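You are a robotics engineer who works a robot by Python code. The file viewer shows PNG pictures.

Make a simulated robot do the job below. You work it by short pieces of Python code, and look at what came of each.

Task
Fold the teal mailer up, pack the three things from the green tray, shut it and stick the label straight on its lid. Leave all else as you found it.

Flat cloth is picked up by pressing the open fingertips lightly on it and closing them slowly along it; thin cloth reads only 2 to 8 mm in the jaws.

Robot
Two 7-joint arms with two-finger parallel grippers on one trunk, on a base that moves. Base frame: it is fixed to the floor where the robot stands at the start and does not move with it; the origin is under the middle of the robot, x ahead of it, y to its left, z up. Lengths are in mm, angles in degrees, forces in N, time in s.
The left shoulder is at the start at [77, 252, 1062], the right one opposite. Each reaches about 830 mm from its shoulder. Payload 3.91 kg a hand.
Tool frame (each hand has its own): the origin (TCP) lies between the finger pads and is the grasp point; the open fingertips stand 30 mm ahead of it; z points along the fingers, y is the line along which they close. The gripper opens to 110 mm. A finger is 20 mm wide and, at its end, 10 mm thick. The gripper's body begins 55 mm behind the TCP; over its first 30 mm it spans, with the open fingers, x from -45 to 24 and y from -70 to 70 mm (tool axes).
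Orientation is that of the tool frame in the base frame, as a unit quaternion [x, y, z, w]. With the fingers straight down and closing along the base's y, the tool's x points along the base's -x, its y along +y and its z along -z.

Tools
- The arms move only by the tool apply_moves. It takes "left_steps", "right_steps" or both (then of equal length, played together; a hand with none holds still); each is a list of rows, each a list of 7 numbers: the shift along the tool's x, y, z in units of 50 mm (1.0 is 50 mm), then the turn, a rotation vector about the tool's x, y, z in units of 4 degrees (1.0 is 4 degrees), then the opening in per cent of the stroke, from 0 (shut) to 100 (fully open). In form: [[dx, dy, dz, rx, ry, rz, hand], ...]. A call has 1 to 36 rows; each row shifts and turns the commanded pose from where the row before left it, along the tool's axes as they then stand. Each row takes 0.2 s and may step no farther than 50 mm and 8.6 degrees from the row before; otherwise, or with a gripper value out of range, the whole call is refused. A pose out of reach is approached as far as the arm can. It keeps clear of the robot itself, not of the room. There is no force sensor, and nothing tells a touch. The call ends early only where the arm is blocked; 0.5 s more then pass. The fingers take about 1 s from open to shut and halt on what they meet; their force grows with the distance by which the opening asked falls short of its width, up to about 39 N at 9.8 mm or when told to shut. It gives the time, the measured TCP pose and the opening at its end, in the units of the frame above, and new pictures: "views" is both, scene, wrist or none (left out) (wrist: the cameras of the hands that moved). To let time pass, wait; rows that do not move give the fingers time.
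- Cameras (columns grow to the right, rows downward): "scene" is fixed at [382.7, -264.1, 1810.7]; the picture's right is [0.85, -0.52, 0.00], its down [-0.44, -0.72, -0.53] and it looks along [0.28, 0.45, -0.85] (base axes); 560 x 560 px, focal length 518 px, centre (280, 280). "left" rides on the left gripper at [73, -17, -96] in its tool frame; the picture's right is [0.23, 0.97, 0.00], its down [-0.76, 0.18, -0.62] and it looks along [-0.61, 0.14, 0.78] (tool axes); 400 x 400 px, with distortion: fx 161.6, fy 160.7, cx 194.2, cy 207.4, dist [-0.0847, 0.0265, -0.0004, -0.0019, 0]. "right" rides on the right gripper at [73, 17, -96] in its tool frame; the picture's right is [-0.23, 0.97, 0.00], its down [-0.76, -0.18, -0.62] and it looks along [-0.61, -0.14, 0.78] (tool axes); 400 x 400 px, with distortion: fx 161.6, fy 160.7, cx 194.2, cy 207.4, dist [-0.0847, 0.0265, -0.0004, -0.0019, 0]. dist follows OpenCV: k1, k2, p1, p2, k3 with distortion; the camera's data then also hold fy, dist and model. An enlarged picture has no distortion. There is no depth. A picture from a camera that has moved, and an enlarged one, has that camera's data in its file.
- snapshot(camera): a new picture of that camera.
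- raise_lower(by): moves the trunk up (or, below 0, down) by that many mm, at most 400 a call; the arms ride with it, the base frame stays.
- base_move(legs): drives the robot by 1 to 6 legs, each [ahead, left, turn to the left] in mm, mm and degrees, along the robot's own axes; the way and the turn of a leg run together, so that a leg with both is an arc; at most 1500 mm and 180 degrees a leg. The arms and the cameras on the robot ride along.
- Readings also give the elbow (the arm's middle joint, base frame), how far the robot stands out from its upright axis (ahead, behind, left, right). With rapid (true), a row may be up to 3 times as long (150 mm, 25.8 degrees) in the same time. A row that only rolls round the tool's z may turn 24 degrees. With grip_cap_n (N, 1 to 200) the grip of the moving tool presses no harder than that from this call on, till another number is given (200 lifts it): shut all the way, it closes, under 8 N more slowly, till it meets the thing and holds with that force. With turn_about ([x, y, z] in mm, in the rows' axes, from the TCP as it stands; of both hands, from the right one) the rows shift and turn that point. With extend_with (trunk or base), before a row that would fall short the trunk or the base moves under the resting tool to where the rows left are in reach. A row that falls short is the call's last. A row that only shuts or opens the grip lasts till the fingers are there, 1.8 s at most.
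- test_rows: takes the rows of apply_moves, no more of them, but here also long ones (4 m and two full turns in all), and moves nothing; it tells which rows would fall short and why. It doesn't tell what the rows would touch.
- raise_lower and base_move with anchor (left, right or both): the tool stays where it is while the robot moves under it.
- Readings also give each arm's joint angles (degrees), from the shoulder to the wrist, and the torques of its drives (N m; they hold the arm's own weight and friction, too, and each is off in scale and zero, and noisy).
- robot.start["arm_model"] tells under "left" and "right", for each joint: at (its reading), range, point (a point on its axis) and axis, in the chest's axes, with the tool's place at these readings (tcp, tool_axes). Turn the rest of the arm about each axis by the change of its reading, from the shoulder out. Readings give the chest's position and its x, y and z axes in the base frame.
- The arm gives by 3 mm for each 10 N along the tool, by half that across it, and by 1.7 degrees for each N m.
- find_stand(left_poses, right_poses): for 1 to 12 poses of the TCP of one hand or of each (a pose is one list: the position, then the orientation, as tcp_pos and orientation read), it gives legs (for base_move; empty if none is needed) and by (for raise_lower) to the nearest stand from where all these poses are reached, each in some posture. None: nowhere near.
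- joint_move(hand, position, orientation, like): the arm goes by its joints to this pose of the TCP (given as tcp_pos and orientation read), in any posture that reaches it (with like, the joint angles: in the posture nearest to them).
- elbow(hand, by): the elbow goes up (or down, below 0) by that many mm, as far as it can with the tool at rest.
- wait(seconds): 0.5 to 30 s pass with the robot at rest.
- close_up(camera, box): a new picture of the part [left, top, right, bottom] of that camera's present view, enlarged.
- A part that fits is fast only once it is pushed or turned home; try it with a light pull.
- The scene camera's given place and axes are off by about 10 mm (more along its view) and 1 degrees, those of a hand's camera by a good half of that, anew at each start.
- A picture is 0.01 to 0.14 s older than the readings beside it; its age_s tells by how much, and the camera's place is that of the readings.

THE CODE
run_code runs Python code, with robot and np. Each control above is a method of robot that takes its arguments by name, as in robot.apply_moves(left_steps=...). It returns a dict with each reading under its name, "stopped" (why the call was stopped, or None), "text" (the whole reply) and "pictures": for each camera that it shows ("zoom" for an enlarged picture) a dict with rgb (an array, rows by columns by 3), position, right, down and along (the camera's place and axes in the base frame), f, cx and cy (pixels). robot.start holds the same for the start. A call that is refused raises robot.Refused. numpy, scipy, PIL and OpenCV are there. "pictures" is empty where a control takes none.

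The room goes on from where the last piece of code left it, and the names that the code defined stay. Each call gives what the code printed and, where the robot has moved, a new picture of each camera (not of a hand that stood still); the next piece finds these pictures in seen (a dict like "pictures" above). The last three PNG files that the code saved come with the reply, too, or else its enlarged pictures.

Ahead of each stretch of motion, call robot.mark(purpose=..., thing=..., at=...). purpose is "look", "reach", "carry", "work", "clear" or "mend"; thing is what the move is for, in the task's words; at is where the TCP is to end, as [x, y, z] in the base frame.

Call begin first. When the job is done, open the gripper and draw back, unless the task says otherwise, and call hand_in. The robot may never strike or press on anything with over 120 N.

Request:
begin()

```text
The code runs in /workdir/runs/start0.
clock: 0.0
left_tcp_pos: [308.1, 408.0, 1044.6]
left_orientation: [-0.001, 1.0, 0.0, 0.0]
left_opening: 109.8
left_joint angles: [59.7, 116.0, -5.2, 129.6, 123.1, -92.8, 32.9]
left_joint torques: [5.15, 9.47, 5.16, -2.79, 0.13, -0.06, 0.19]
left_elbow: [37.7, 551.3, 1205.5]
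right_tcp_pos: [429.4, 43.7, 1091.8]
right_orientation: [0.0, 1.0, 0.001, 0.0]
right_opening: 109.9
right_joint angles: [136.7, 2.1, -68.0, 85.8, -76.2, 112.9, -90.7]
right_joint torques: [15.93, 2.24, 6.84, -1.87, 0.03, 0.02, -0.01]
right_elbow: [396.1, -235.8, 1156.0]
trunk travel left (down, up): [-325.0, 189.0]
robot x, y, heading: [-3.6, -2.5, -0.2]
stands out: [486.0, 311.0, 633.0, 318.0]
chest position: [59.4, 0.4, 1073.0]
chest axes: [[0.8457, 0.0, -0.5337], [0.0, 1.0, 0.0], [0.5337, 0.0, 0.8457]]
at 0 s; pictures: scene, right, left
```

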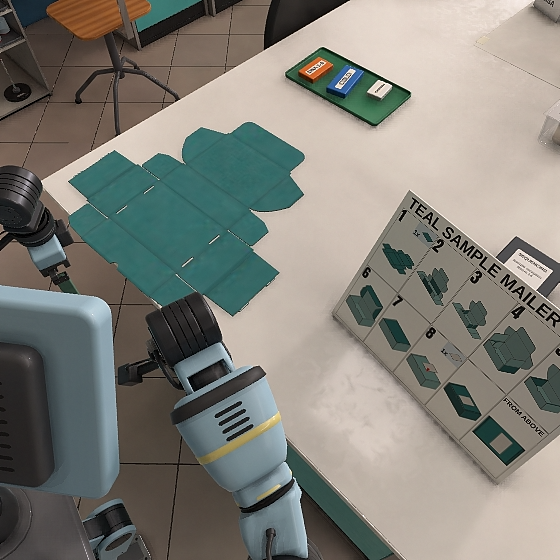

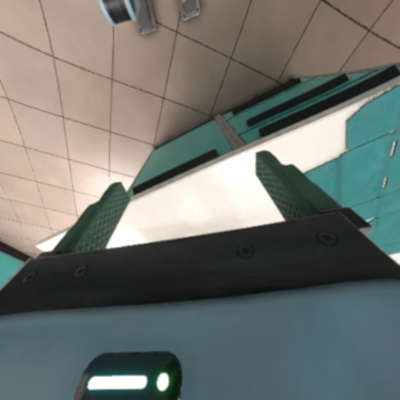

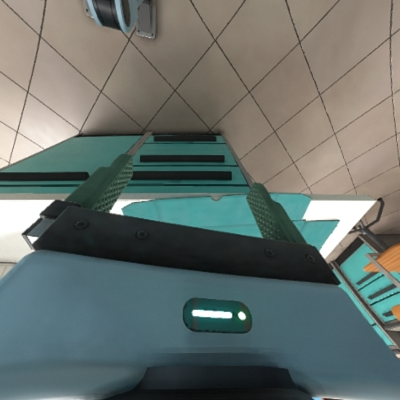

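```python
import json
print(robot.start.keys())
print(robot.start['text'])
print(robot.start['arm_model'])
from PIL import Image
def save(p,name):
    Image.fromarray(np.asarray(p['rgb']).astype(np.uint8)).save(name)
r=robot.close_up(camera='scene',box=[320,180,560,490]);save(r['pictures']['zoom'],'a.png')
print({k:v for k,v in r['pictures']['zoom'].items() if k!='rgb'}, r['pictures']['zoom']['rgb'].shape)
r=robot.close_up(camera='scene',box=[55,95,315,355]);save(r['pictures']['zoom'],'b.png')
r=robot.close_up(camera='scene',box=[275,20,425,170]);save(r['pictures']['zoom'],'c.png')
```

```text
dict_keys(['stopped', 'text', 'clock', 'left_tcp_pos', 'left_orientation', 'left_opening', 'left_joint angles', 'left_joint torques', 'left_elbow', 'right_tcp_pos', 'right_orientation', 'right_opening', 'right_joint angles', 'right_joint torques', 'right_elbow', 'trunk travel left (down, up)', 'robot x, y, heading', 'stands out', 'chest position', 'chest axes', 'pictures', 'arm_model'])
clock: 0.0
left_tcp_pos: [308.1, 408.0, 1044.6]
left_orientation: [-0.001, 1.0, 0.0, 0.0]
left_opening: 109.8
left_joint angles: [59.7, 116.0, -5.2, 129.6, 123.1, -92.8, 32.9]
left_joint torques: [5.15, 9.47, 5.16, -2.79, 0.13, -0.06, 0.19]
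left_elbow: [37.7, 551.3, 1205.5]
right_tcp_pos: [429.4, 43.7, 1091.8]
right_orientation: [0.0, 1.0, 0.001, 0.0]
right_opening: 109.9
right_joint angles: [136.7, 2.1, -68.0, 85.8, -76.2, 112.9, -90.7]
right_joint torques: [15.93, 2.24, 6.84, -1.87, 0.03, 0.02, -0.01]
right_elbow: [396.1, -235.8, 1156.0]
trunk travel left (down, up): [-325.0, 189.0]
robot x, y, heading: [-3.6, -2.5, -0.2]
stands out: [486.0, 311.0, 633.0, 318.0]
chest position: [59.4, 0.4, 1073.0]
chest axes: [[0.8457, 0.0, -0.5337], [0.0, 1.0, 0.0], [0.5337, 0.0, 0.8457]]
{'left': {'at': [59.7, 115.96, -5.21, 129.63, 123.08, -92.84, 32.94], 'range': [[-66.0, 170.0], [-23.0, 147.0], [-147.0, 147.0], [2.0, 144.0], [-164.0, 164.0], [-115.0, 115.0], [-172.0, 172.0]], 'point': [[20.0, 182.0, 0.0], [20.0, 252.0, 0.0], [-17.7, 341.8, 22.1], [-88.6, 552.4, 98.1], [-19.3, 520.6, 167.0], [123.2, 407.2, 269.3], [152.6, 407.2, 222.8]], 'axis': [[0.0, -1.0, 0.0], [0.5045, 0.0, 0.8634], [0.378, -0.8991, -0.2209], [0.7272, 0.436, -0.5301], [-0.6824, 0.5428, -0.4897], [-0.4591, -0.8395, -0.2907], [-0.5343, -0.0005, 0.8453]], 'slides': [False, False, False, False, False, False, False], 'tcp': [224.8, 407.3, 108.7], 'tool_axes': [[-0.8453, -0.0004, -0.5343], [-0.0006, 1.0, 0.0002], [0.5343, 0.0005, -0.8453]]}, 'right': {'at': [136.66, 2.1, -67.97, 85.77, -76.16, 112.89, -90.71], 'range': [[-66.0, 170.0], [-23.0, 147.0], [-147.0, 147.0], [2.0, 144.0], [-164.0, 164.0], [-115.0, 115.0], [-172.0, 172.0]], 'point': [[20.0, -182.0, 0.0], [20.0, -252.0, 0.0], [88.5, -255.7, 72.6], [240.8, -236.4, 250.4], [242.3, -149.0, 304.4], [200.9, 43.4, 374.4], [230.3, 43.4, 327.9]], 'axis': [[0.0, -1.0, 0.0], [0.7273, 0.0, -0.6863], [0.6858, -0.0366, 0.7269], [-0.6837, -0.3748, 0.6262], [-0.1982, 0.9212, 0.3349], [-0.8455, 0.0122, -0.5339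], [0.5339, 0.0, -0.8455]], 'slides': [False, False, False, False, False, False, False], 'tcp': [302.4, 43.4, 213.7], 'tool_axes': [[-0.8455, -0.0002, -0.5339], [-0.0001, 1.0, -0.0001], [0.5339, 0.0, -0.8455]]}}
{'position': array([ 382.7, -264.1, 1810.7]), 'right': array([ 0.8519, -0.5238,  0.    ]), 'down': array([-0.4437, -0.7217, -0.5313]), 'along': array([ 0.2783,  0.4526, -0.8472]), 'f': 935.0, 'cx': 54.2, 'cy': 180.6, 'age_s': 0.115} (560, 560, 3)
at 0 s; pictures: a.png, b.png, c.png
```

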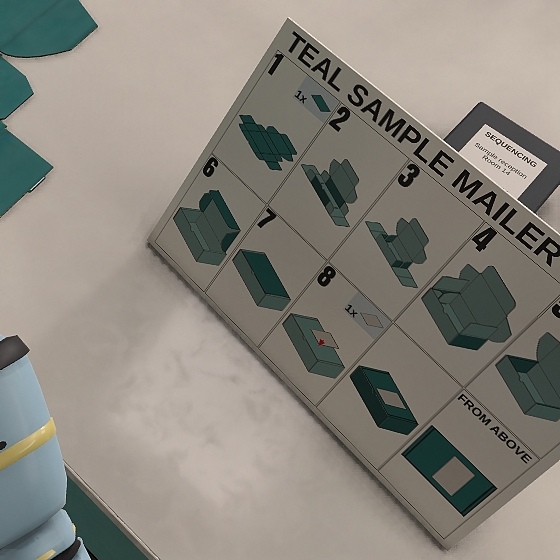

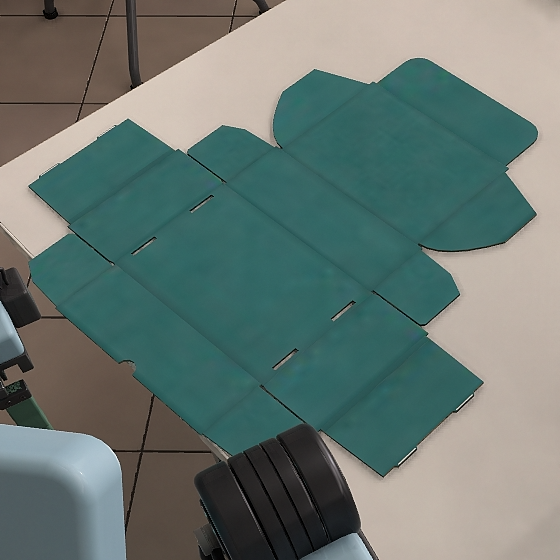

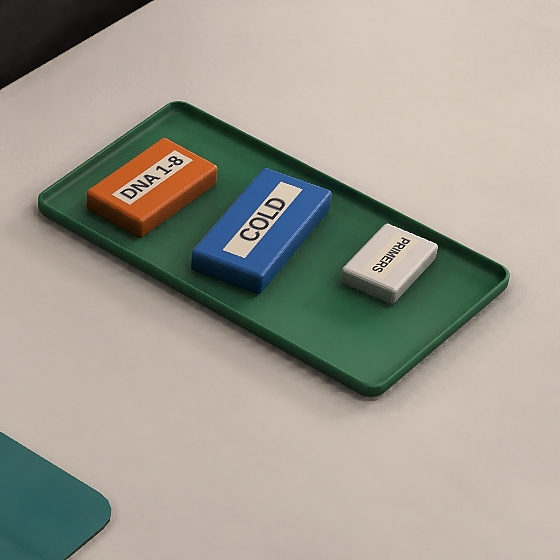

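```python
def cu(cam,box,name=None):
    r=robot.close_up(camera=cam,box=[int(b) for b in box]);p=r['pictures']['zoom']
    if name: save(p,name)
    return p
cu('scene',[375,215,465,305],'a.png')
cu('scene',[440,275,530,365],'b.png')
cu('scene',[470,335,560,425],'c.png')
```

```text
at 0 s; pictures: a.png, b.png, c.png
```

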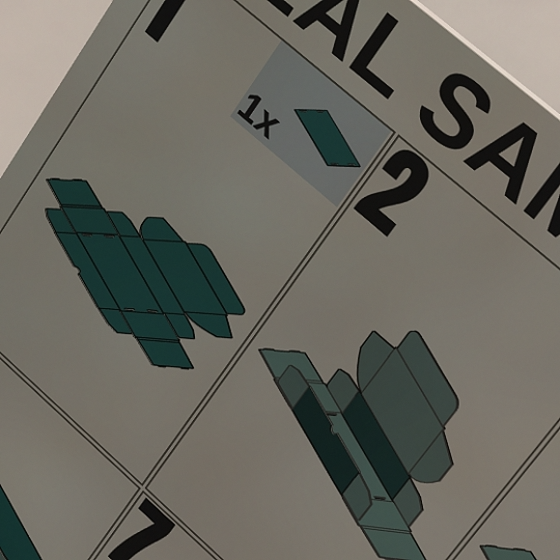

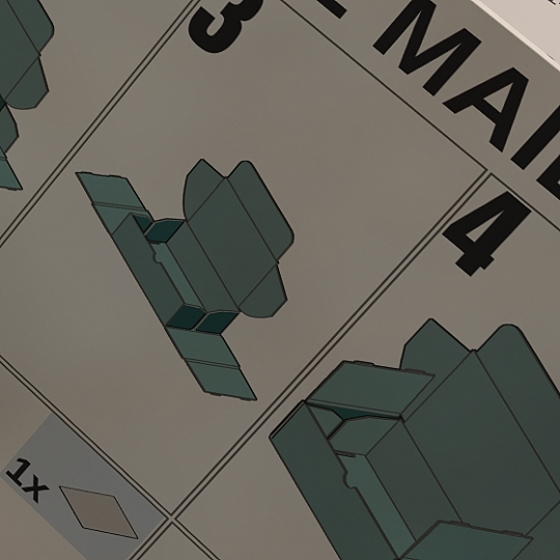

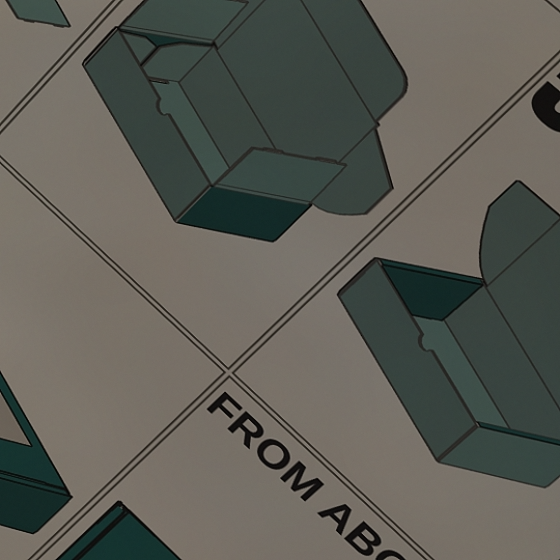

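```python
cu('scene',[335,275,425,365],'a.png')
cu('scene',[400,330,530,480],'b.png')
cu('scene',[480,220,560,300],'c.png')
```

```text
at 0 s; pictures: a.png, b.png, c.png
```

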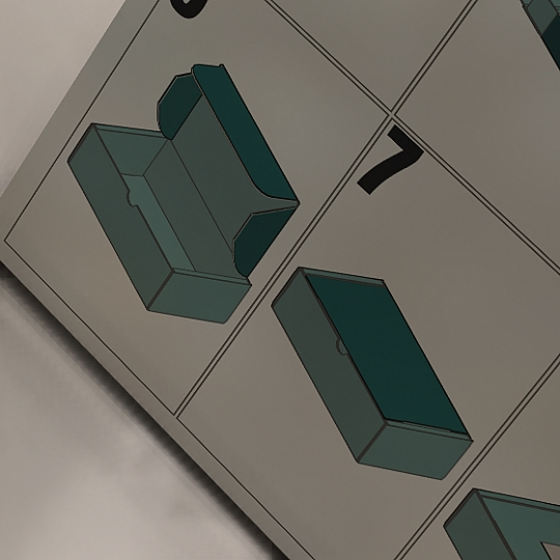

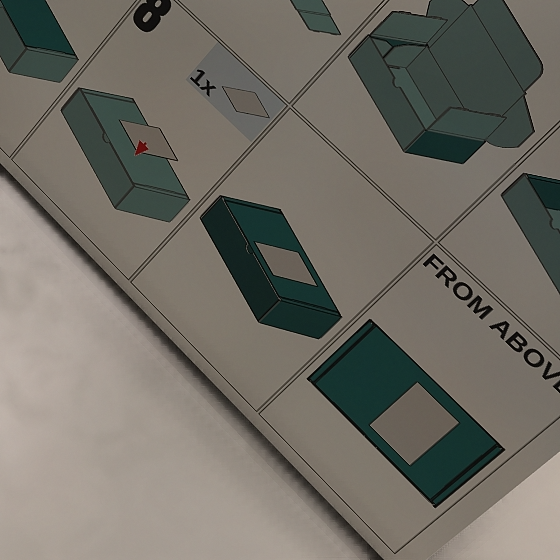

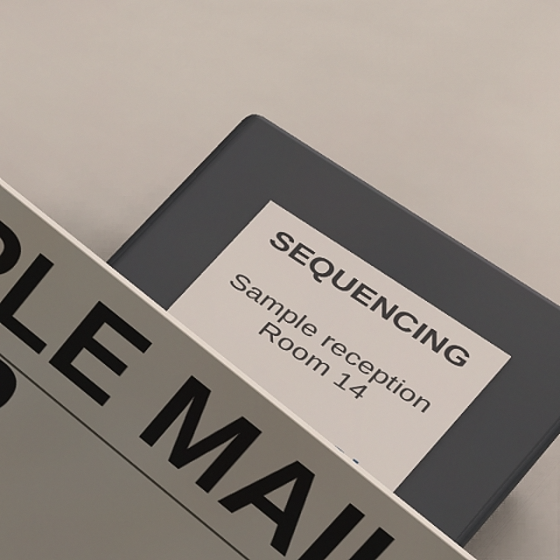

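```python
import cv2
from scipy.spatial.transform import Rotation as Rot
np.set_printoptions(precision=1,suppress=True)
P0=robot.start['pictures']
for k,v in P0.items(): print(k,{a:b for a,b in v.items() if a!='rgb'})
pl=cu('left',[100,120,340,300],'a.png')
pr=cu('right',[260,60,400,240],'b.png')
print({k:v for k,v in pl.items() if k!='rgb'},pl['rgb'].shape)
print({k:v for k,v in pr.items() if k!='rgb'},pr['rgb'].shape)
```

```text
scene {'position': array([ 382.7, -264.1, 1810.7]), 'right': array([ 0.9, -0.5,  0. ]), 'down': array([-0.4, -0.7, -0.5]), 'along': array([ 0.3,  0.5, -0.8]), 'f': 517.6, 'cx': 280.0, 'cy': 280.0, 'age_s': 0.115}
right {'position': array([ 356.1,   61.1, 1188.3]), 'right': array([0.2, 1. , 0. ]), 'down': array([ 0.8, -0.2,  0.6]), 'along': array([ 0.6, -0.1, -0.8]), 'f': 161.6, 'cx': 194.2, 'cy': 207.4, 'fy': 160.7, 'dist': array([-0.1,  0. , -0. , -0. ,  0. ]), 'model': 'radial', 'age_s': 0.109}
left {'position': array([ 232.7,  391.1, 1138.8]), 'right': array([-0.2,  1. , -0. ]), 'down': array([0.8, 0.2, 0.6]), 'along': array([ 0.6,  0.1, -0.8]), 'f': 161.6, 'cx': 194.2, 'cy': 207.4, 'fy': 160.7, 'dist': array([-0.1,  0. , -0. , -0. ,  0. ]), 'model': 'radial', 'age_s': 0.109}
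{'position': array([ 232.7,  391.1, 1138.8]), 'right': array([-0.2,  1. , -0. ]), 'down': array([0.8, 0.2, 0.6]), 'along': array([ 0.6,  0.1, -0.8]), 'f': 252.8, 'cx': 154.0, 'cy': 195.2, 'age_s': 0.109} (400, 400, 3)
{'position': array([ 356.1,   61.1, 1188.3]), 'right': array([0.2, 1. , 0. ]), 'down': array([ 0.8, -0.2,  0.6]), 'along': array([ 0.6, -0.1, -0.8]), 'f': 332.2, 'cx': -59.5, 'cy': 327.1, 'age_s': 0.109} (400, 400, 3)
at 0 s; pictures: a.png, b.png
```

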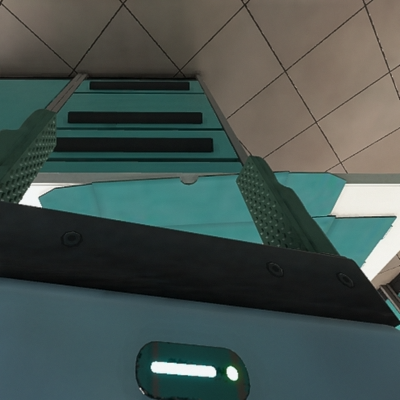

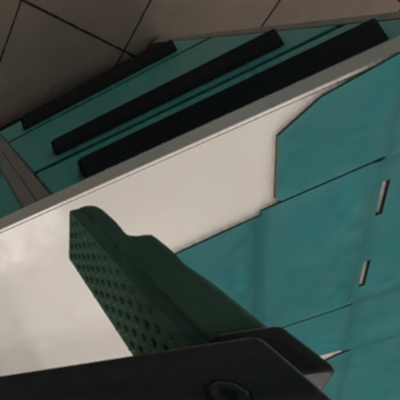

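```python
np.set_printoptions(precision=2,suppress=True)
def ray(p,u,v):
    if 'dist' in p and p.get('dist') is not None and np.any(np.asarray(p['dist'])!=0):
        K=np.array([[p['f'],0,p['cx']],[0,p.get('fy',p['f']),p['cy']],[0,0,1]])
        xy=cv2.undistortPoints(np.array([[[u,v]]],float),K,np.asarray(p['dist'],float))[0,0]
    else: xy=[(u-p['cx'])/p['f'],(v-p['cy'])/p['f']]
    d=np.asarray(p['right'])*xy[0]+np.asarray(p['down'])*xy[1]+np.asarray(p['along'])
    return np.asarray(p['position'],float),d/np.linalg.norm(d)
def onz(p,u,v,z):
    o,d=ray(p,u,v);return o+d*(z-o[2])/d[2]
def tri(*obs):
    A=np.zeros((3,3));b=np.zeros(3);rs=[ray(*o) for o in obs]
    for o,d in rs:
        M=np.eye(3)-np.outer(d,d);A+=M;b+=M@o
    x=np.linalg.solve(A,b)
    return x,[round(float(np.linalg.norm(np.cross(x-o,d))),1) for o,d in rs]
def proj(p,X):
    X=np.atleast_2d(X)-np.asarray(p['position'])
    c=np.stack([X@p['right'],X@p['down'],X@p['along']],1)
    if 'dist' in p and p.get('dist') is not None and np.any(np.asarray(p['dist'])!=0):
        K=np.array([[p['f'],0,p['cx']],[0,p.get('fy',p['f']),p['cy']],[0,0,1]])
        return cv2.projectPoints(c,np.zeros(3),np.zeros(3),K,np.asarray(p['dist'],float))[0][:,0]
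    return np.stack([p['cx']+p['f']*c[:,0]/c[:,2],p['cy']+p['f']*c[:,1]/c[:,2]],1)
pb=cu('scene',[55,95,315,355])
print(tri((pb,285,358),(pr,382,197)))
print(tri((pb,343,310),(pr,364,273)))
print(tri((pb,127,366),(pl,189,181)))
print(tri((pb,29,186),(pl,394,217)))
print(tri((pb,68,226),(pl,333,215)))
print(tri((pb,30,262),(pl,346,181)))
print(tri((pb,261,385),(pr,384,158)))
```

```text
(array([524.14, 363.56, 922.31]), [16.0, 16.0])
(array([601.94, 392.8 , 915.2 ]), [16.7, 16.7])
(array([406.71, 474.74, 863.23]), [7.1, 7.1])
(array([396.11, 757.29, 878.73]), [12.4, 12.4])
(array([416.4 , 687.07, 868.14]), [10.6, 10.6])
(array([362.86, 667.25, 862.96]), [12.4, 12.4])
(array([489.16, 340.3 , 931.22]), [15.7, 15.7])
at 0 s; pictures: 013_zoom.png
```

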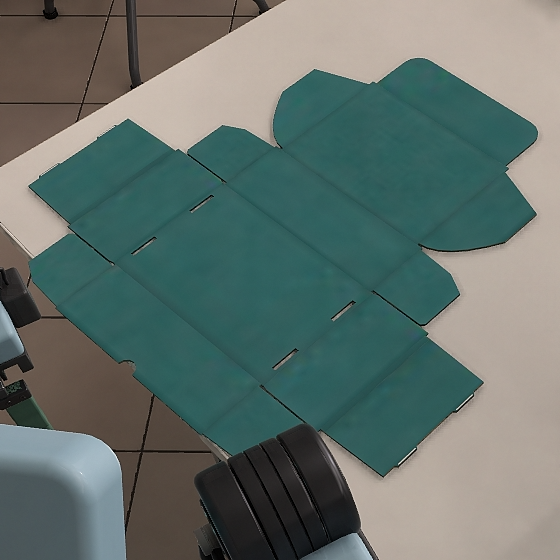

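```python
def topview(p,z,x0,x1,y0,y1,s=1.5,name=None,grid=50):
    # picture: up = +x, right = -y
    W=int((y1-y0)*s);H=int((x1-x0)*s)
    jj,ii=np.meshgrid(np.arange(W),np.arange(H))
    X=np.stack([x1-ii/s,y1-jj/s,np.full(ii.shape,float(z))],-1).reshape(-1,3)
    uv=proj(p,X).reshape(H,W,2).astype(np.float32)
    im=cv2.remap(np.asarray(p['rgb']).astype(np.uint8),uv[...,0]-0.5*0,uv[...,1]-0.5*0,cv2.INTER_CUBIC)
    im=np.ascontiguousarray(im)
    if grid:
        for x in range(int(np.ceil(x0/grid))*grid,int(x1)+1,grid):
            i=int((x1-x)*s);cv2.line(im,(0,i),(8,i),(255,255,0),1);cv2.putText(im,str(x),(10,i+4),0,0.4,(255,255,0),1)
            for y in range(int(np.ceil(y0/grid))*grid,int(y1)+1,grid):
                cv2.circle(im,(int((y1-y)*s),i),1,(255,0,0),-1)
        for y in range(int(np.ceil(y0/grid))*grid,int(y1)+1,grid):
            j=int((y1-y)*s);cv2.line(im,(j,0),(j,8),(255,255,0),1);cv2.putText(im,str(y),(j-12,20),0,0.4,(255,255,0),1)
    if name: Image.fromarray(im).save(name)
    return im
topview(pb,865,350,900,180,820,1.6,'a.png');
topview(P0['scene'],865,300,1400,-400,950,0.75,'b.png',100);
```

```text
at 0 s; pictures: a.png, b.png
```

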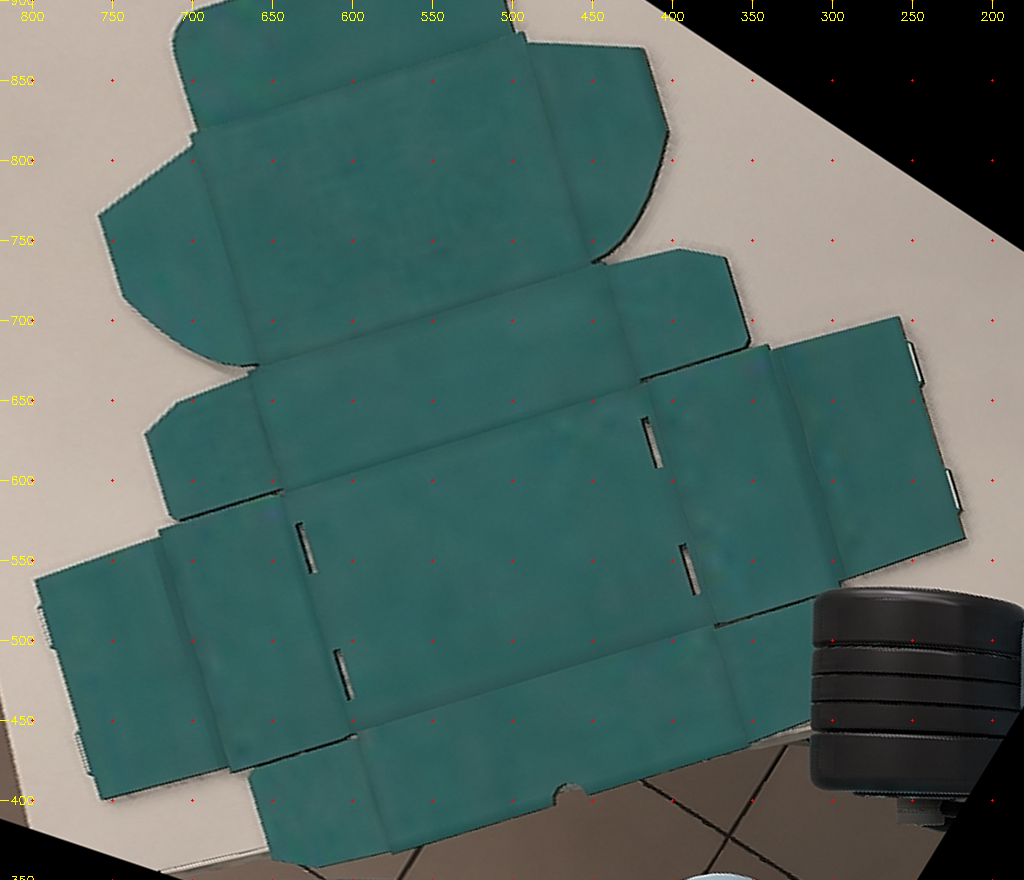

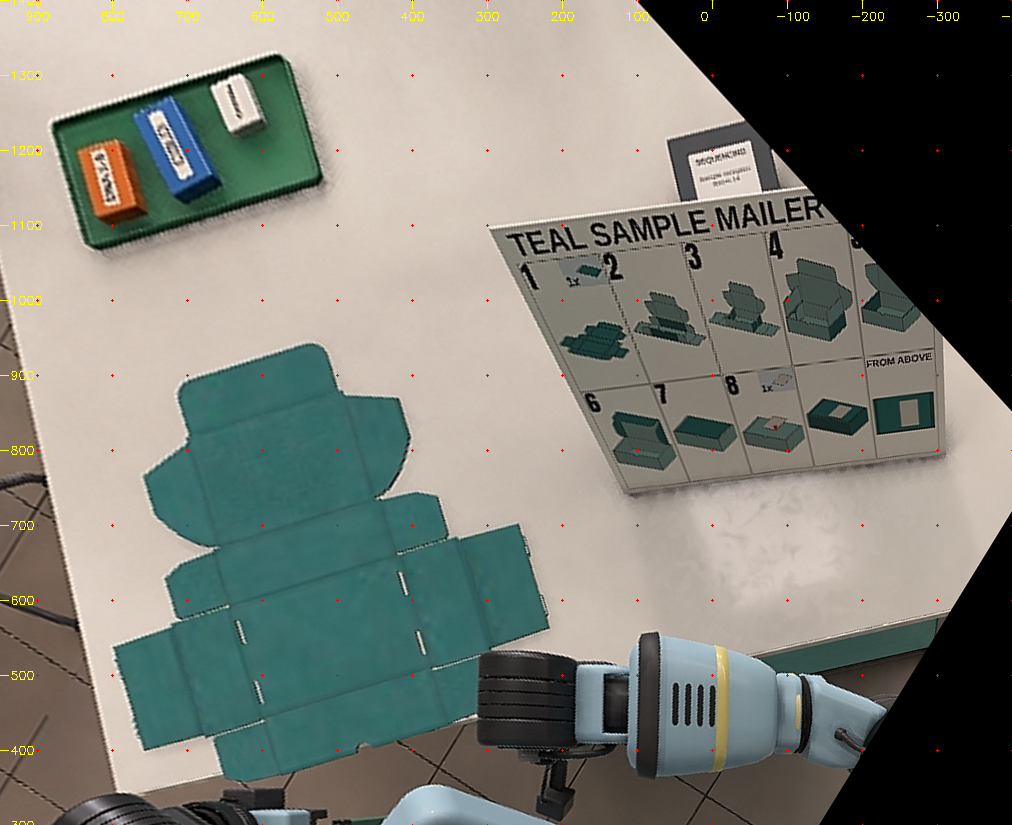

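```python
cu('scene',[0,200,110,310],'a.png')
cu('scene',[200,230,295,325],'b.png')
cu('scene',[225,115,320,220],'c.png')
S0=P0['scene']
for nm,(u,v) in dict(stool=(118,68),stoolleg=(177,97),stoolleg2=(118,140),stoolleg3=(78,100),shelf=(50,95)).items(): print(nm,onz(S0,u,v,0))
```

```text
stool [ 938.92 2359.21    0.  ]
stoolleg [1112.21 1965.77    0.  ]
stoolleg2 [ 721.63 1825.22   -0.  ]
stoolleg3 [ 656.41 2217.82   -0.  ]
shelf [ 543.41 2334.46   -0.  ]
at 0 s; pictures: a.png, b.png, c.png
```

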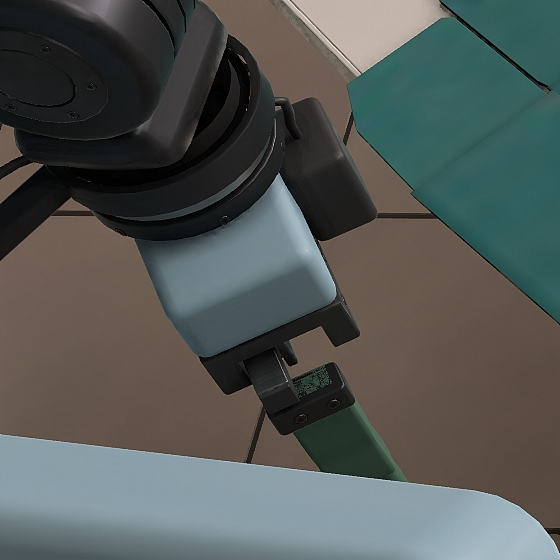

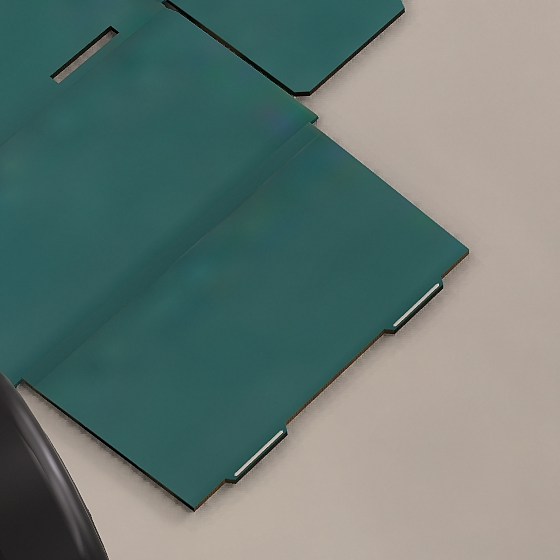

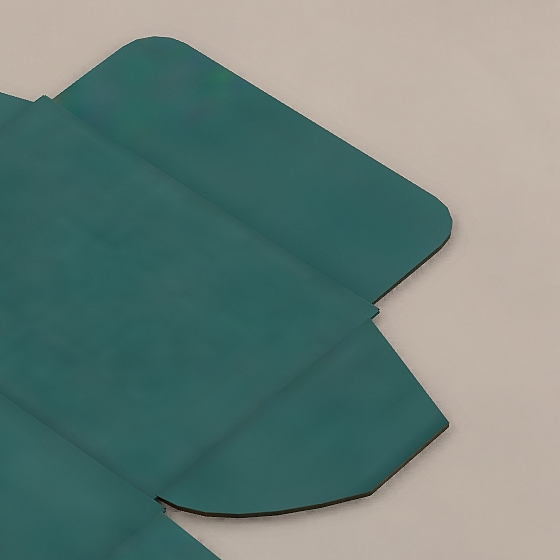

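```python
f1=cu('right',[50,170,140,260],'a.png')
f2=cu('right',[245,140,335,230],'b.png')
f3=cu('left',[60,140,160,240],'c.png')
```

```text
at 0 s; pictures: a.png, b.png, c.png
```

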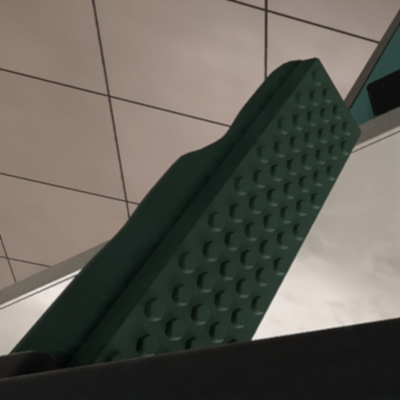

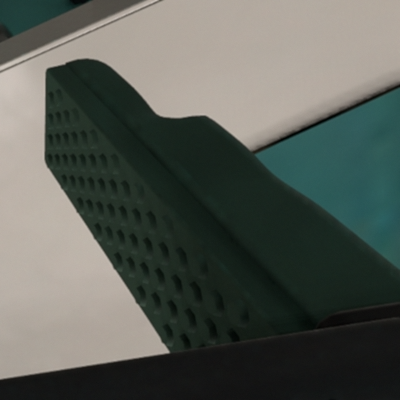

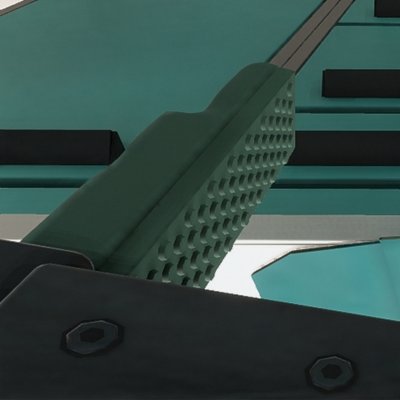

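```python
LOG=[]
def brief(r):
    print('t',r['clock'],'stopped:',r['stopped'])
    for h in('left','right'):
        print(h,r[h+'_tcp_pos'],r[h+'_orientation'],r[h+'_opening'],'J',r[h+'_joint angles'],'T',r[h+'_joint torques'])
    print('base',r['robot x, y, heading'],'chest',r['chest position'],'trunk',r['trunk travel left (down, up)'])
robot.mark(purpose='reach',thing='teal mailer',at=[420,520,1092])
r=robot.base_move(legs=[[78,349,17]])
brief(r);print(r['text'])
last=r
```

```text
t 3.7 stopped: None
left [197.2, 832.6, 1044.0] [-0.15, 0.989, 0.0, 0.001] 109.8 J [59.7, 116.0, -5.2, 129.6, 123.1, -92.8, 32.9] T [4.48, 9.79, 5.42, -2.67, 0.07, -0.03, 0.19]
right [421.5, 521.7, 1092.2] [-0.149, 0.989, 0.0, 0.0] 109.9 J [136.7, 2.1, -68.0, 85.8, -76.2, 112.9, -90.7] T [15.51, 2.7, 6.92, -1.64, -0.01, -0.04, -0.02]
base [24.8, 352.2, 17.1] chest [81.2, 370.6, 1073.4] trunk [-325.0, 189.0]
clock: 3.7
left_tcp_pos: [197.2, 832.6, 1044.0]
left_orientation: [-0.15, 0.989, 0.0, 0.001]
left_opening: 109.8
left_joint angles: [59.7, 116.0, -5.2, 129.6, 123.1, -92.8, 32.9]
left_joint torques: [4.48, 9.79, 5.42, -2.67, 0.07, -0.03, 0.19]
left_elbow: [-106.2, 893.5, 1202.4]
right_tcp_pos: [421.5, 521.7, 1092.2]
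right_orientation: [-0.149, 0.989, 0.0, 0.0]
right_opening: 109.9
right_joint angles: [136.7, 2.1, -68.0, 85.8, -76.2, 112.9, -90.7]
right_joint torques: [15.51, 2.7, 6.92, -1.64, -0.01, -0.04, -0.02]
right_elbow: [473.6, 244.0, 1158.2]
trunk travel left (down, up): [-325.0, 189.0]
robot x, y, heading: [24.8, 352.2, 17.1]
stands out: [486.0, 312.0, 632.0, 318.0]
chest position: [81.2, 370.6, 1073.4]
chest axes: [[0.8078, 0.2508, -0.5335], [-0.2963, 0.9551, 0.0004], [0.5097, 0.1578, 0.8458]]
at 4 s; pictures: scene, right, left
```

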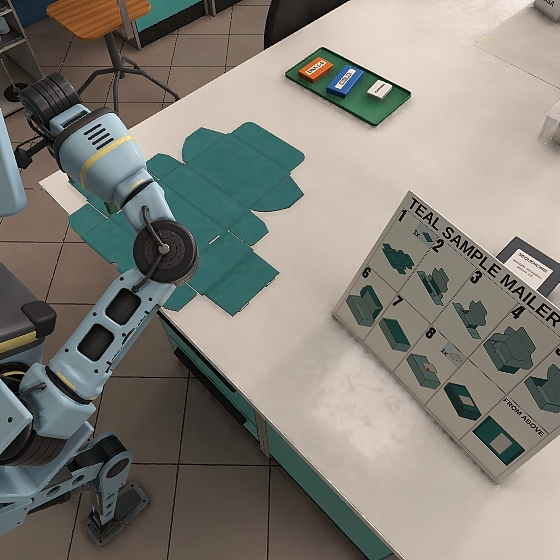

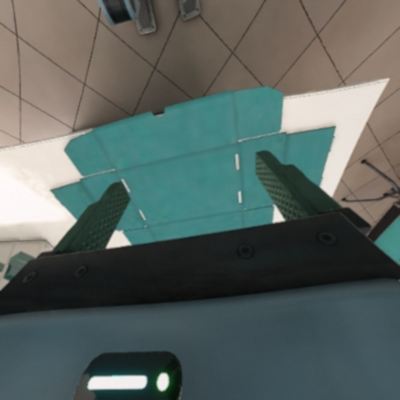

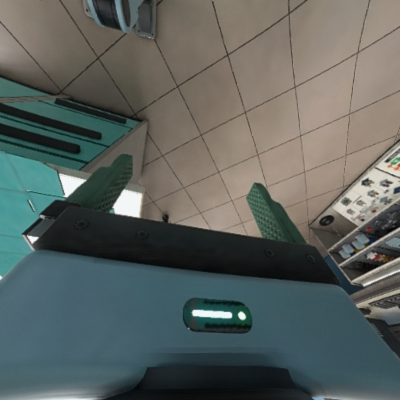

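```python
P1=dict(seen)
ra=cu('right',[40,110,180,250],'a.png')
rb=cu('right',[200,70,350,220],'b.png')
la=cu('left',[0,110,160,270],'c.png')
r1=robot.snapshot(camera='scene')
print(r1.keys())
```

```text
dict_keys(['stopped', 'text', 'taken', 'pictures'])
at 4 s; pictures: a.png, b.png, c.png
```

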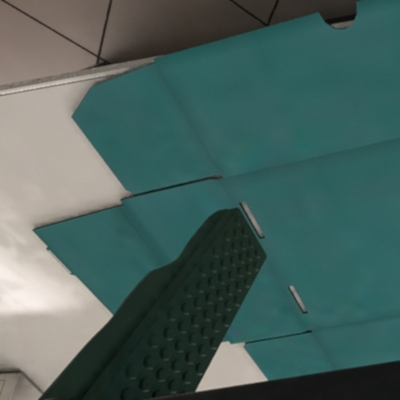

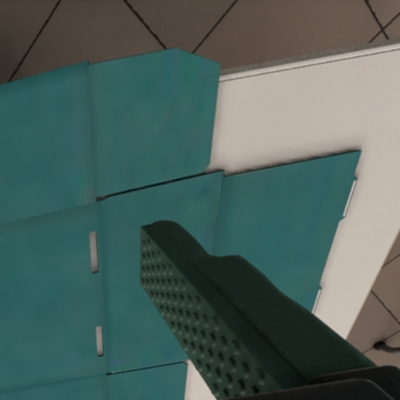

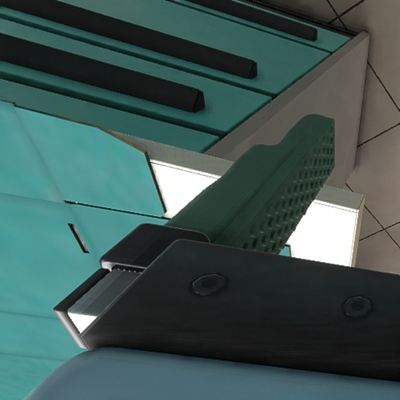

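```python
from scipy.optimize import least_squares
CAL={c:np.zeros(6) for c in('scene','left','right')}
def corr(p,cam,d=None):
    d=CAL[cam] if d is None else d
    M=np.stack([p['right'],p['down'],p['along']],1).astype(float)
    U,_,Vt=np.linalg.svd(M);M=U@Vt
    q=dict(p);q['position']=np.asarray(p['position'])+M@d[:3]
    M2=M@Rot.from_rotvec(np.radians(d[3:])).as_matrix()
    q['right'],q['down'],q['along']=M2.T
    return q
def pose(r,h): return np.array(r[h+'_tcp_pos'],float),Rot.from_quat(r[h+'_orientation'])
OBS=[
('A','scene',pb,285,358),('A','right',pr,382,197),('A','right',ra,252,219),
('B','scene',pb,343,310),('B','right',pr,364,273),('B','right',ra,298,299),
('C','scene',pb,144,246),('C','right',rb,94,252),('C','left',la,79,238),
('D','scene',pb,202,204),('D','right',rb,99,341),
('E','scene',pb,261,385),('E','right',pr,384,158),('E','right',ra,221,177),
('F','scene',pb,115,264),('F','right',rb,97,199),('F','left',la,66,201),
('G','scene',pb,384,476),('G','right',ra,33,229),
('H','scene',pb,29,186),('H','right',rb,361,150),('H','left',pl,394,217),
('I','scene',pb,68,226),('I','right',rb,223,170),('I','left',pl,333,215),
('J','scene',pb,30,262),('J','right',rb,220,63),('J','left',pl,346,181),('J','left',la,145,153),
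('K','right',pr,278,135),('K','right',ra,72,117),
('L','scene',pb,372,290),('L','right',ra,311,331),('L','right',pr,352,304),
('M','scene',pb,227,183),('M','right',rb,107,374),
('N','scene',pb,129,361),('N','right',ra,340,28),('N','left',pl,189,184),
('O','right',ra,121,199),('O','right',pr,260,211)]
def tw(r,h,x): p,R=pose(r,h);return p+R.apply(x)
FIX=[('right',f1,317,58,tw(robot.start,'right',[10,-55,30])),('right',f1,360,135,tw(robot.start,'right',[-10,-55,30])),
('right',f2,47,68,tw(robot.start,'right',[10,55,30])),('right',f2,45,160,tw(robot.start,'right',[-10,55,30])),
('left',f3,293,70,tw(robot.start,'left',[10,-55,30])),('left',f3,294,147,tw(robot.start,'left',[-10,-55,30]))]
for c,p,u,v,X in FIX: print(c,(u,v),proj(p,X))
def bundle(OBS,FIX,flat,usefix=1.0):
    names=sorted({o[0] for o in OBS})
    X0=np.array([tri(*[(corr(o[2],o[1]),o[3],o[4]) for o in OBS if o[0]==n])[0] for n in names])
    cams=['scene','left','right']
    def res(x):
        d={c:x[6*i:6*i+6] for i,c in enumerate(cams)};z=x[18];X=x[19:].reshape(-1,3);out=[]
        for n,c,p,u,v in OBS:
            q=corr(p,c,d[c]);Xn=X[names.index(n)];o,dd=ray(q,u,v);e=np.cross(Xn-o,dd)
            out+=list(e/(0.7+np.linalg.norm(Xn-o)*(0.0003 if c=='scene' else 0.002)))
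        for c,p,u,v,Xn in FIX:
            o,dd=ray(corr(p,c,d[c]),u,v);out+=list(np.cross(Xn-o,dd)/0.7*usefix)
        for n in flat: out.append((X[names.index(n)][2]-z)/1.0)
        out+=list(d['scene']/np.array([10,10,15,1,1,1]))
        for c in('left','right'): out+=list(d[c]/np.array([4,4,5,.5,.5,.5]))
        return np.array(out)
    s=least_squares(res,np.r_[np.concatenate([CAL[c] for c in cams]),865,X0.ravel()],loss='soft_l1')
    cov=np.linalg.inv(s.jac.T@s.jac)
    print('cost',s.cost,'z',s.x[18],'+-',np.sqrt(cov[18,18]))
    return {c:s.x[6*i:6*i+6] for i,c in enumerate(cams)},s.x[18],dict(zip(names,s.x[19:].reshape(-1,3)))
cal,ZB,PT=bundle(OBS,FIX,list('ABCDEFGHIJKLMNO'))
print(cal);print(PT)
```

```text
right (317, 58) [[371.03  85.24]]
right (360, 135) [[409.07 154.4 ]]
right (47, 68) [[ 43.72 111.55]]
right (45, 160) [[ 43.03 195.87]]
left (293, 70) [[289.75 111.16]]
left (294, 147) [[291.01 188.52]]
cost 15.836390973647909 z 899.7356967770147 +- 1.335681172200578
{'scene': array([ 1.37, -3.23, -2.51,  0.96, -0.73, -0.35]), 'left': array([-0.11, 10.16, -1.69,  0.17, -0.04,  0.13]), 'right': array([ 5.86,  2.75, 15.1 , -0.49, -0.14, -0.1 ])}
{'A': array([537.45, 395.67, 899.8 ]), 'B': array([615.22, 419.73, 899.97]), 'C': array([470.96, 609.29, 899.78]), 'D': array([548.59, 633.09, 899.75]), 'E': array([503.73, 379.64, 899.48]), 'F': array([434.7 , 602.21, 899.41]), 'G': array([559.15, 225.33, 899.55]), 'H': array([393.24, 758.73, 899.87]), 'I': array([410.34, 678.46, 899.68]), 'J': array([357.88, 653.28, 899.36]), 'K': array([468.42, 295.13, 899.71]), 'L': array([653.24, 427.1 , 900.31]), 'M': array([585.07, 649.06, 899.44]), 'N': array([403.01, 472.77, 900.57]), 'O': array([527.44, 302.95, 899.56])}
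at 4 s; pictures: none, as the robot has not moved
```

```python
f4=cu('left',[235,165,305,235],'a.png')
f5=cu('left',[85,140,155,210],'b.png')
f6=cu('scene',[30,160,130,260],'c.png')
last=r
```

```text
at 4 s; pictures: a.png, b.png, c.png
```

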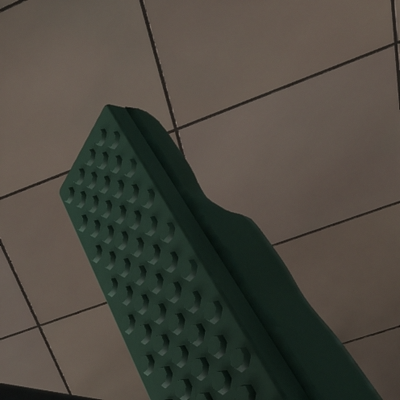

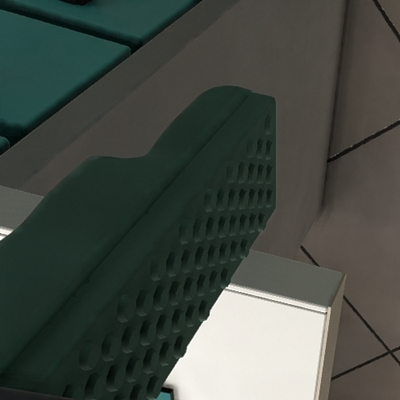

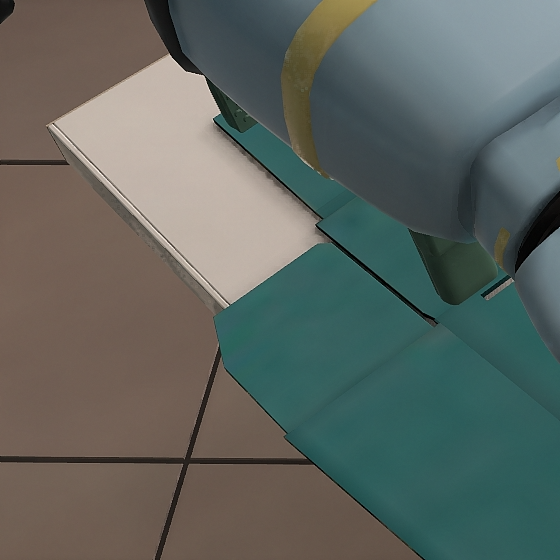

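```python
FIX=FIX[:4]+[('left',f4,108,103,tw(last,'left',[10,55,30])),('left',f4,59,192,tw(last,'left',[-10,55,30])),('left',f5,275,97,tw(last,'left',[10,-55,30])),('left',f5,276,206,tw(last,'left',[-10,-55,30]))]
OBS+=[('T','scene',f6,48,125),('T','left',f5,345,274),('T','left',la,364,196)]
cal,ZB,PT=bundle(OBS[:-3],FIX,list('ABCDEFGHIJKLMNO'))
CAL.update(cal);print(cal)
for x in([10,55,30],[-10,55,30],[10,-63,30],[-10,-63,30]): print(x,proj(corr(f6,'scene'),tw(last,'right',x)))
# box frame
c=(PT['E']+PT['F']+PT['L']+PT['M'])/4
vv=(PT['F']-PT['E']+PT['M']-PT['L']+PT['H']-PT['G']);ang=np.degrees(np.arctan2(-vv[0],vv[1]));print(c,ang,ZB)
class Frame:
    def __init__(s,c,ang): s.c=np.array(c,float);s.ang=ang;s.R=Rot.from_euler('z',ang,degrees=True)
    def w(s,x): return s.c+s.R.apply(np.asarray(x,float))
    def l(s,X): return s.R.inv().apply(np.asarray(X,float)-s.c)
    def cam(s,p):
        q=dict(p);q['position']=s.l(p['position'])
        for k in('right','down','along'): q[k]=s.R.inv().apply(np.array(p[k],float))
        return q
B=Frame([c[0],c[1],ZB],ang)
for k,v in PT.items(): print(k,B.l(v))
topview(B.cam(corr(pb,'scene')),0,-190,390,-310,310,1.7,'a.png');
topview(B.cam(corr(P1['right'],'right')),0,-190,190,-310,310,1.7,'b.png');
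```

```text
cost 14.702065360562898 z 899.0865475165745 +- 1.1294422795124561
{'scene': array([ 1.93, -1.84, -1.38,  0.96, -0.82, -0.35]), 'left': array([-2.63,  4.01, -2.33, -0.59,  0.19,  0.07]), 'right': array([ 5.99,  3.52, 15.28, -0.09, -0.21, -0.16])}
[10, 55, 30] [[235.05 122.58]]
[-10, 55, 30] [[281.57  91.76]]
[10, -63, 30] [[441.77 292.11]]
[-10, -63, 30] [[488.66 258.56]]
[542.7  513.97 898.97] 17.242300297958636 899.0865475165745
A [ -41.52 -111.47    0.07]
B [  39.75 -111.48    0.11]
C [-41.79 112.15   0.1 ]
D [ 39.25 111.88   0.02]
E [ -78.42 -116.81   -0.19]
F [-78.48 116.21  -0.33]
G [ -71.22 -280.65   -0.14]
H [-71.69 278.28   0.1 ]
I [-79.09 196.42  -0.1 ]
J [-136.87  187.72   -0.44]
K [-137.08 -187.      0.18]
L [  78.19 -115.69    0.36]
M [ 78.71 116.29  -0.31]
N [-147.39    1.34    0.82]
O [ -78.49 -196.98   -0.09]
at 4 s; pictures: a.png, b.png
```

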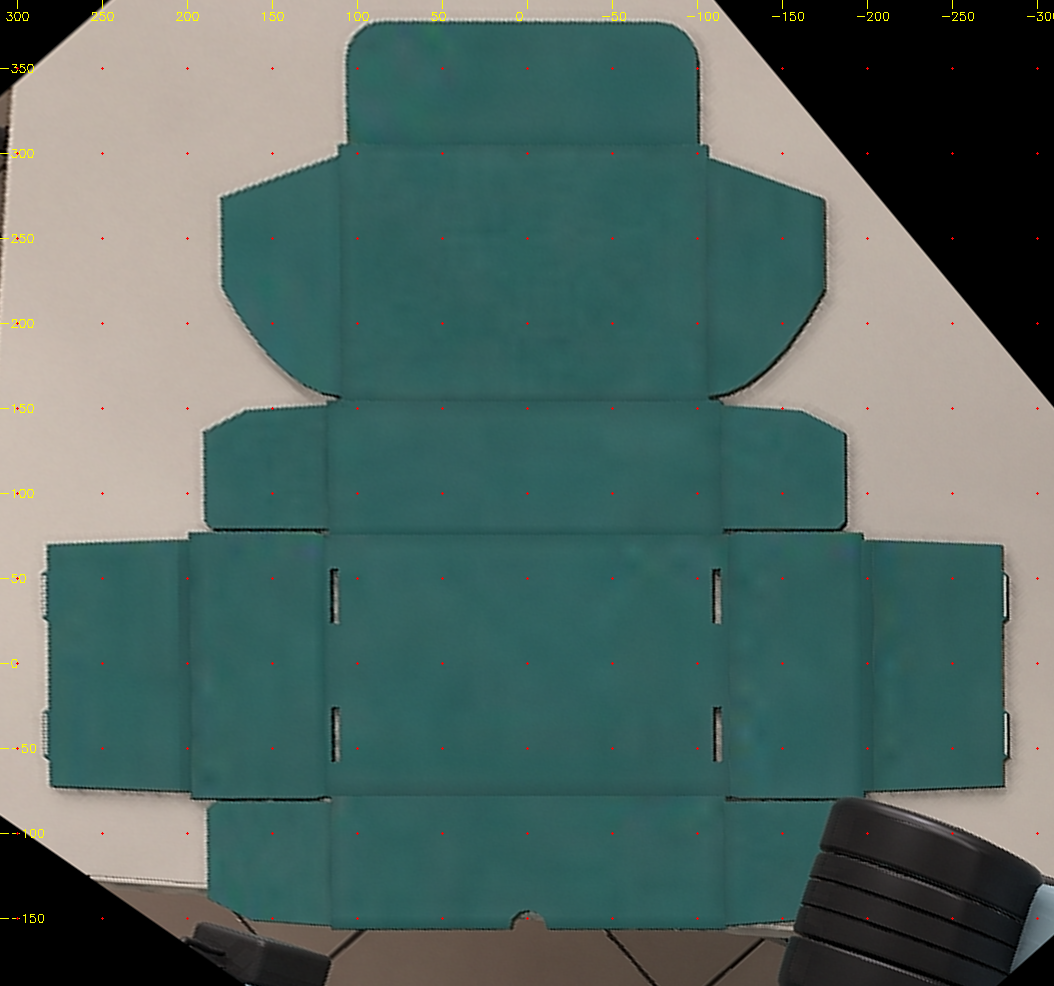

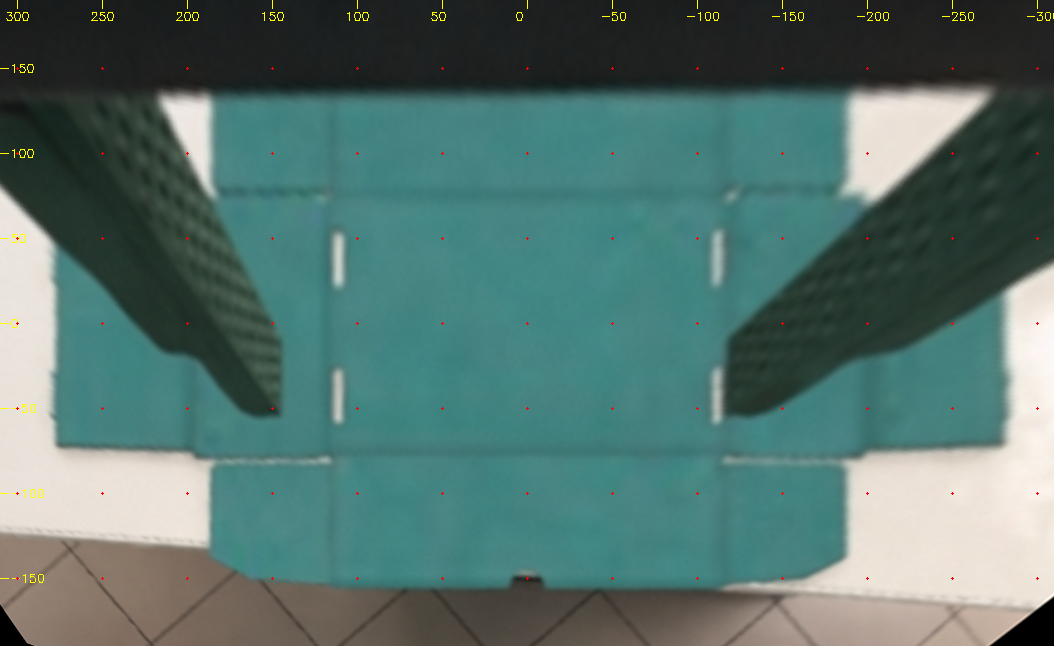

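```python
def intool(p,cam,r,h,u,v,axis,val):
    o,d=ray(corr(p,cam),u,v);tp,R=pose(r,h);o=R.inv().apply(o-tp);d=R.inv().apply(d)
    return o+d*(val-o[axis])/d[axis]
for uv in[(108,103),(126,107),(148,113),(165,135),(208,197),(248,217),(330,330),(378,395)]: print(uv,intool(f4,'left',last,'left',*uv,0,10))
for uv in[(335,118),(305,118),(280,143),(252,146),(222,178),(165,222),(140,224),(100,255),(53,308),(80,345)]: print('la',uv,intool(la,'left',last,'left',*uv,0,10))
print('rail',intool(la,'left',last,'left',178,239,2,-55),intool(la,'left',last,'left',178,239,0,24),intool(la,'left',last,'left',84,347,0,24))
ZT=ZB-3
Sc=corr(P0['scene'],'scene')
for nm,(u,v) in dict(cardBL=(332,315),cardBR=(496,483),tabFL=(39,182),tabF=(300,458),tabF2=(392,553),tabL=(200,88),tabL2=(350,2)).items(): print(nm,onz(Sc,u,v,ZT),B.l(onz(Sc,u,v,ZT)))
for z in(1050,1100,1150): print('cardTL',z,B.l(onz(Sc,411,190,z)))
g=cu('scene',[0,60,140,200],'a.png')
print(robot.test_rows(left_steps=[[0,0,1,0,0,0,100]]))
```

```text
(108, 103) [10.   54.53 28.67]
(126, 107) [10.   57.86 28.63]
(148, 113) [10.   61.8  28.15]
(165, 135) [10.   62.36 21.32]
(208, 197) [10.   62.81  4.15]
(248, 217) [10.   67.87  0.73]
(330, 330) [ 10.    68.36 -22.58]
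(378, 395) [ 10.    68.72 -33.19]
la (335, 118) [ 10.   -54.86  30.26]
la (305, 118) [ 10.   -63.25  25.22]
la (280, 143) [ 10.   -63.49   5.2 ]
la (252, 146) [ 10.   -69.15   0.34]
la (222, 178) [ 10.   -68.25 -17.59]
la (165, 222) [ 10.   -69.87 -36.6 ]
la (140, 224) [ 10.   -73.42 -38.39]
la (100, 255) [ 10.   -73.88 -48.05]
la (53, 308) [ 10.   -71.96 -60.26]
la (80, 345) [ 10.   -64.09 -65.91]
rail [ 24.21 -53.51 -55.  ] [ 24.   -53.68 -54.79] [ 24.   -52.46 -74.11]
cardBL [730.58 124.99 896.09] [  64.14 -427.19   -3.  ]
cardBR [ 785.6  -284.56  896.09] [  -4.71 -834.65   -3.  ]
tabFL [329.47 797.62 896.09] [-119.57  334.1    -3.  ]
tabF [525.44 -80.69 896.09] [-192.74 -562.82   -3.  ]
tabF2 [ 572.07 -278.35  896.09] [-206.8  -765.42   -3.  ]
tabL [820.79 916.6  896.09] [384.94 302.1   -3.  ]
tabL2 [1429.55 1057.62  896.09] [1008.15  256.34   -3.  ]
cardTL 1050 [ 313.44 -411.98  150.91]
cardTL 1100 [ 267.89 -430.63  200.91]
cardTL 1150 [ 222.34 -449.29  250.91]
{'stopped': None, 'text': 'every row is in reach', 'every row is in reach': '', 'pictures': {}}
at 4 s; pictures: scene, a.png
```

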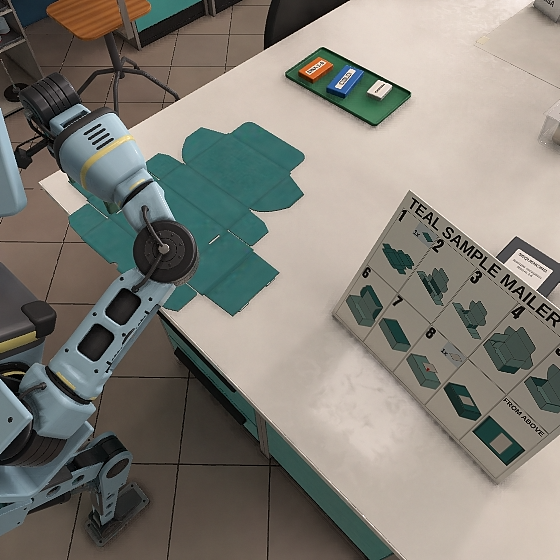

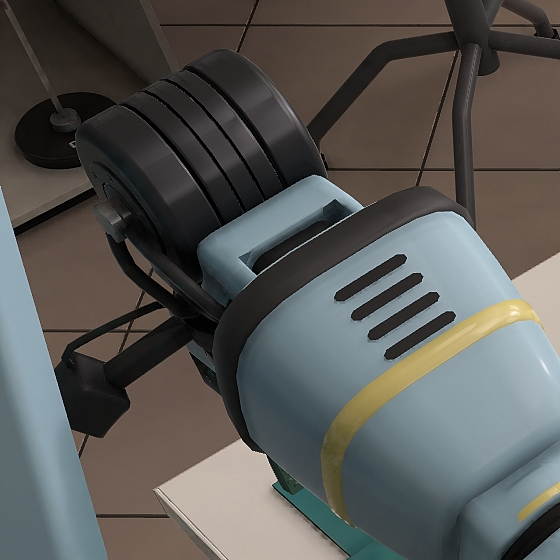

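```python
from scipy.spatial.transform import Slerp
from scipy.interpolate import PchipInterpolator, CubicSpline
from matplotlib.path import Path as MPath
```

```text
Traceback (most recent call last):
  File "code15", line 4, in <module>
    from matplotlib.path import Path as MPath
ModuleNotFoundError: No module named 'matplotlib'
at 4 s; pictures: none, as the robot has not moved
```

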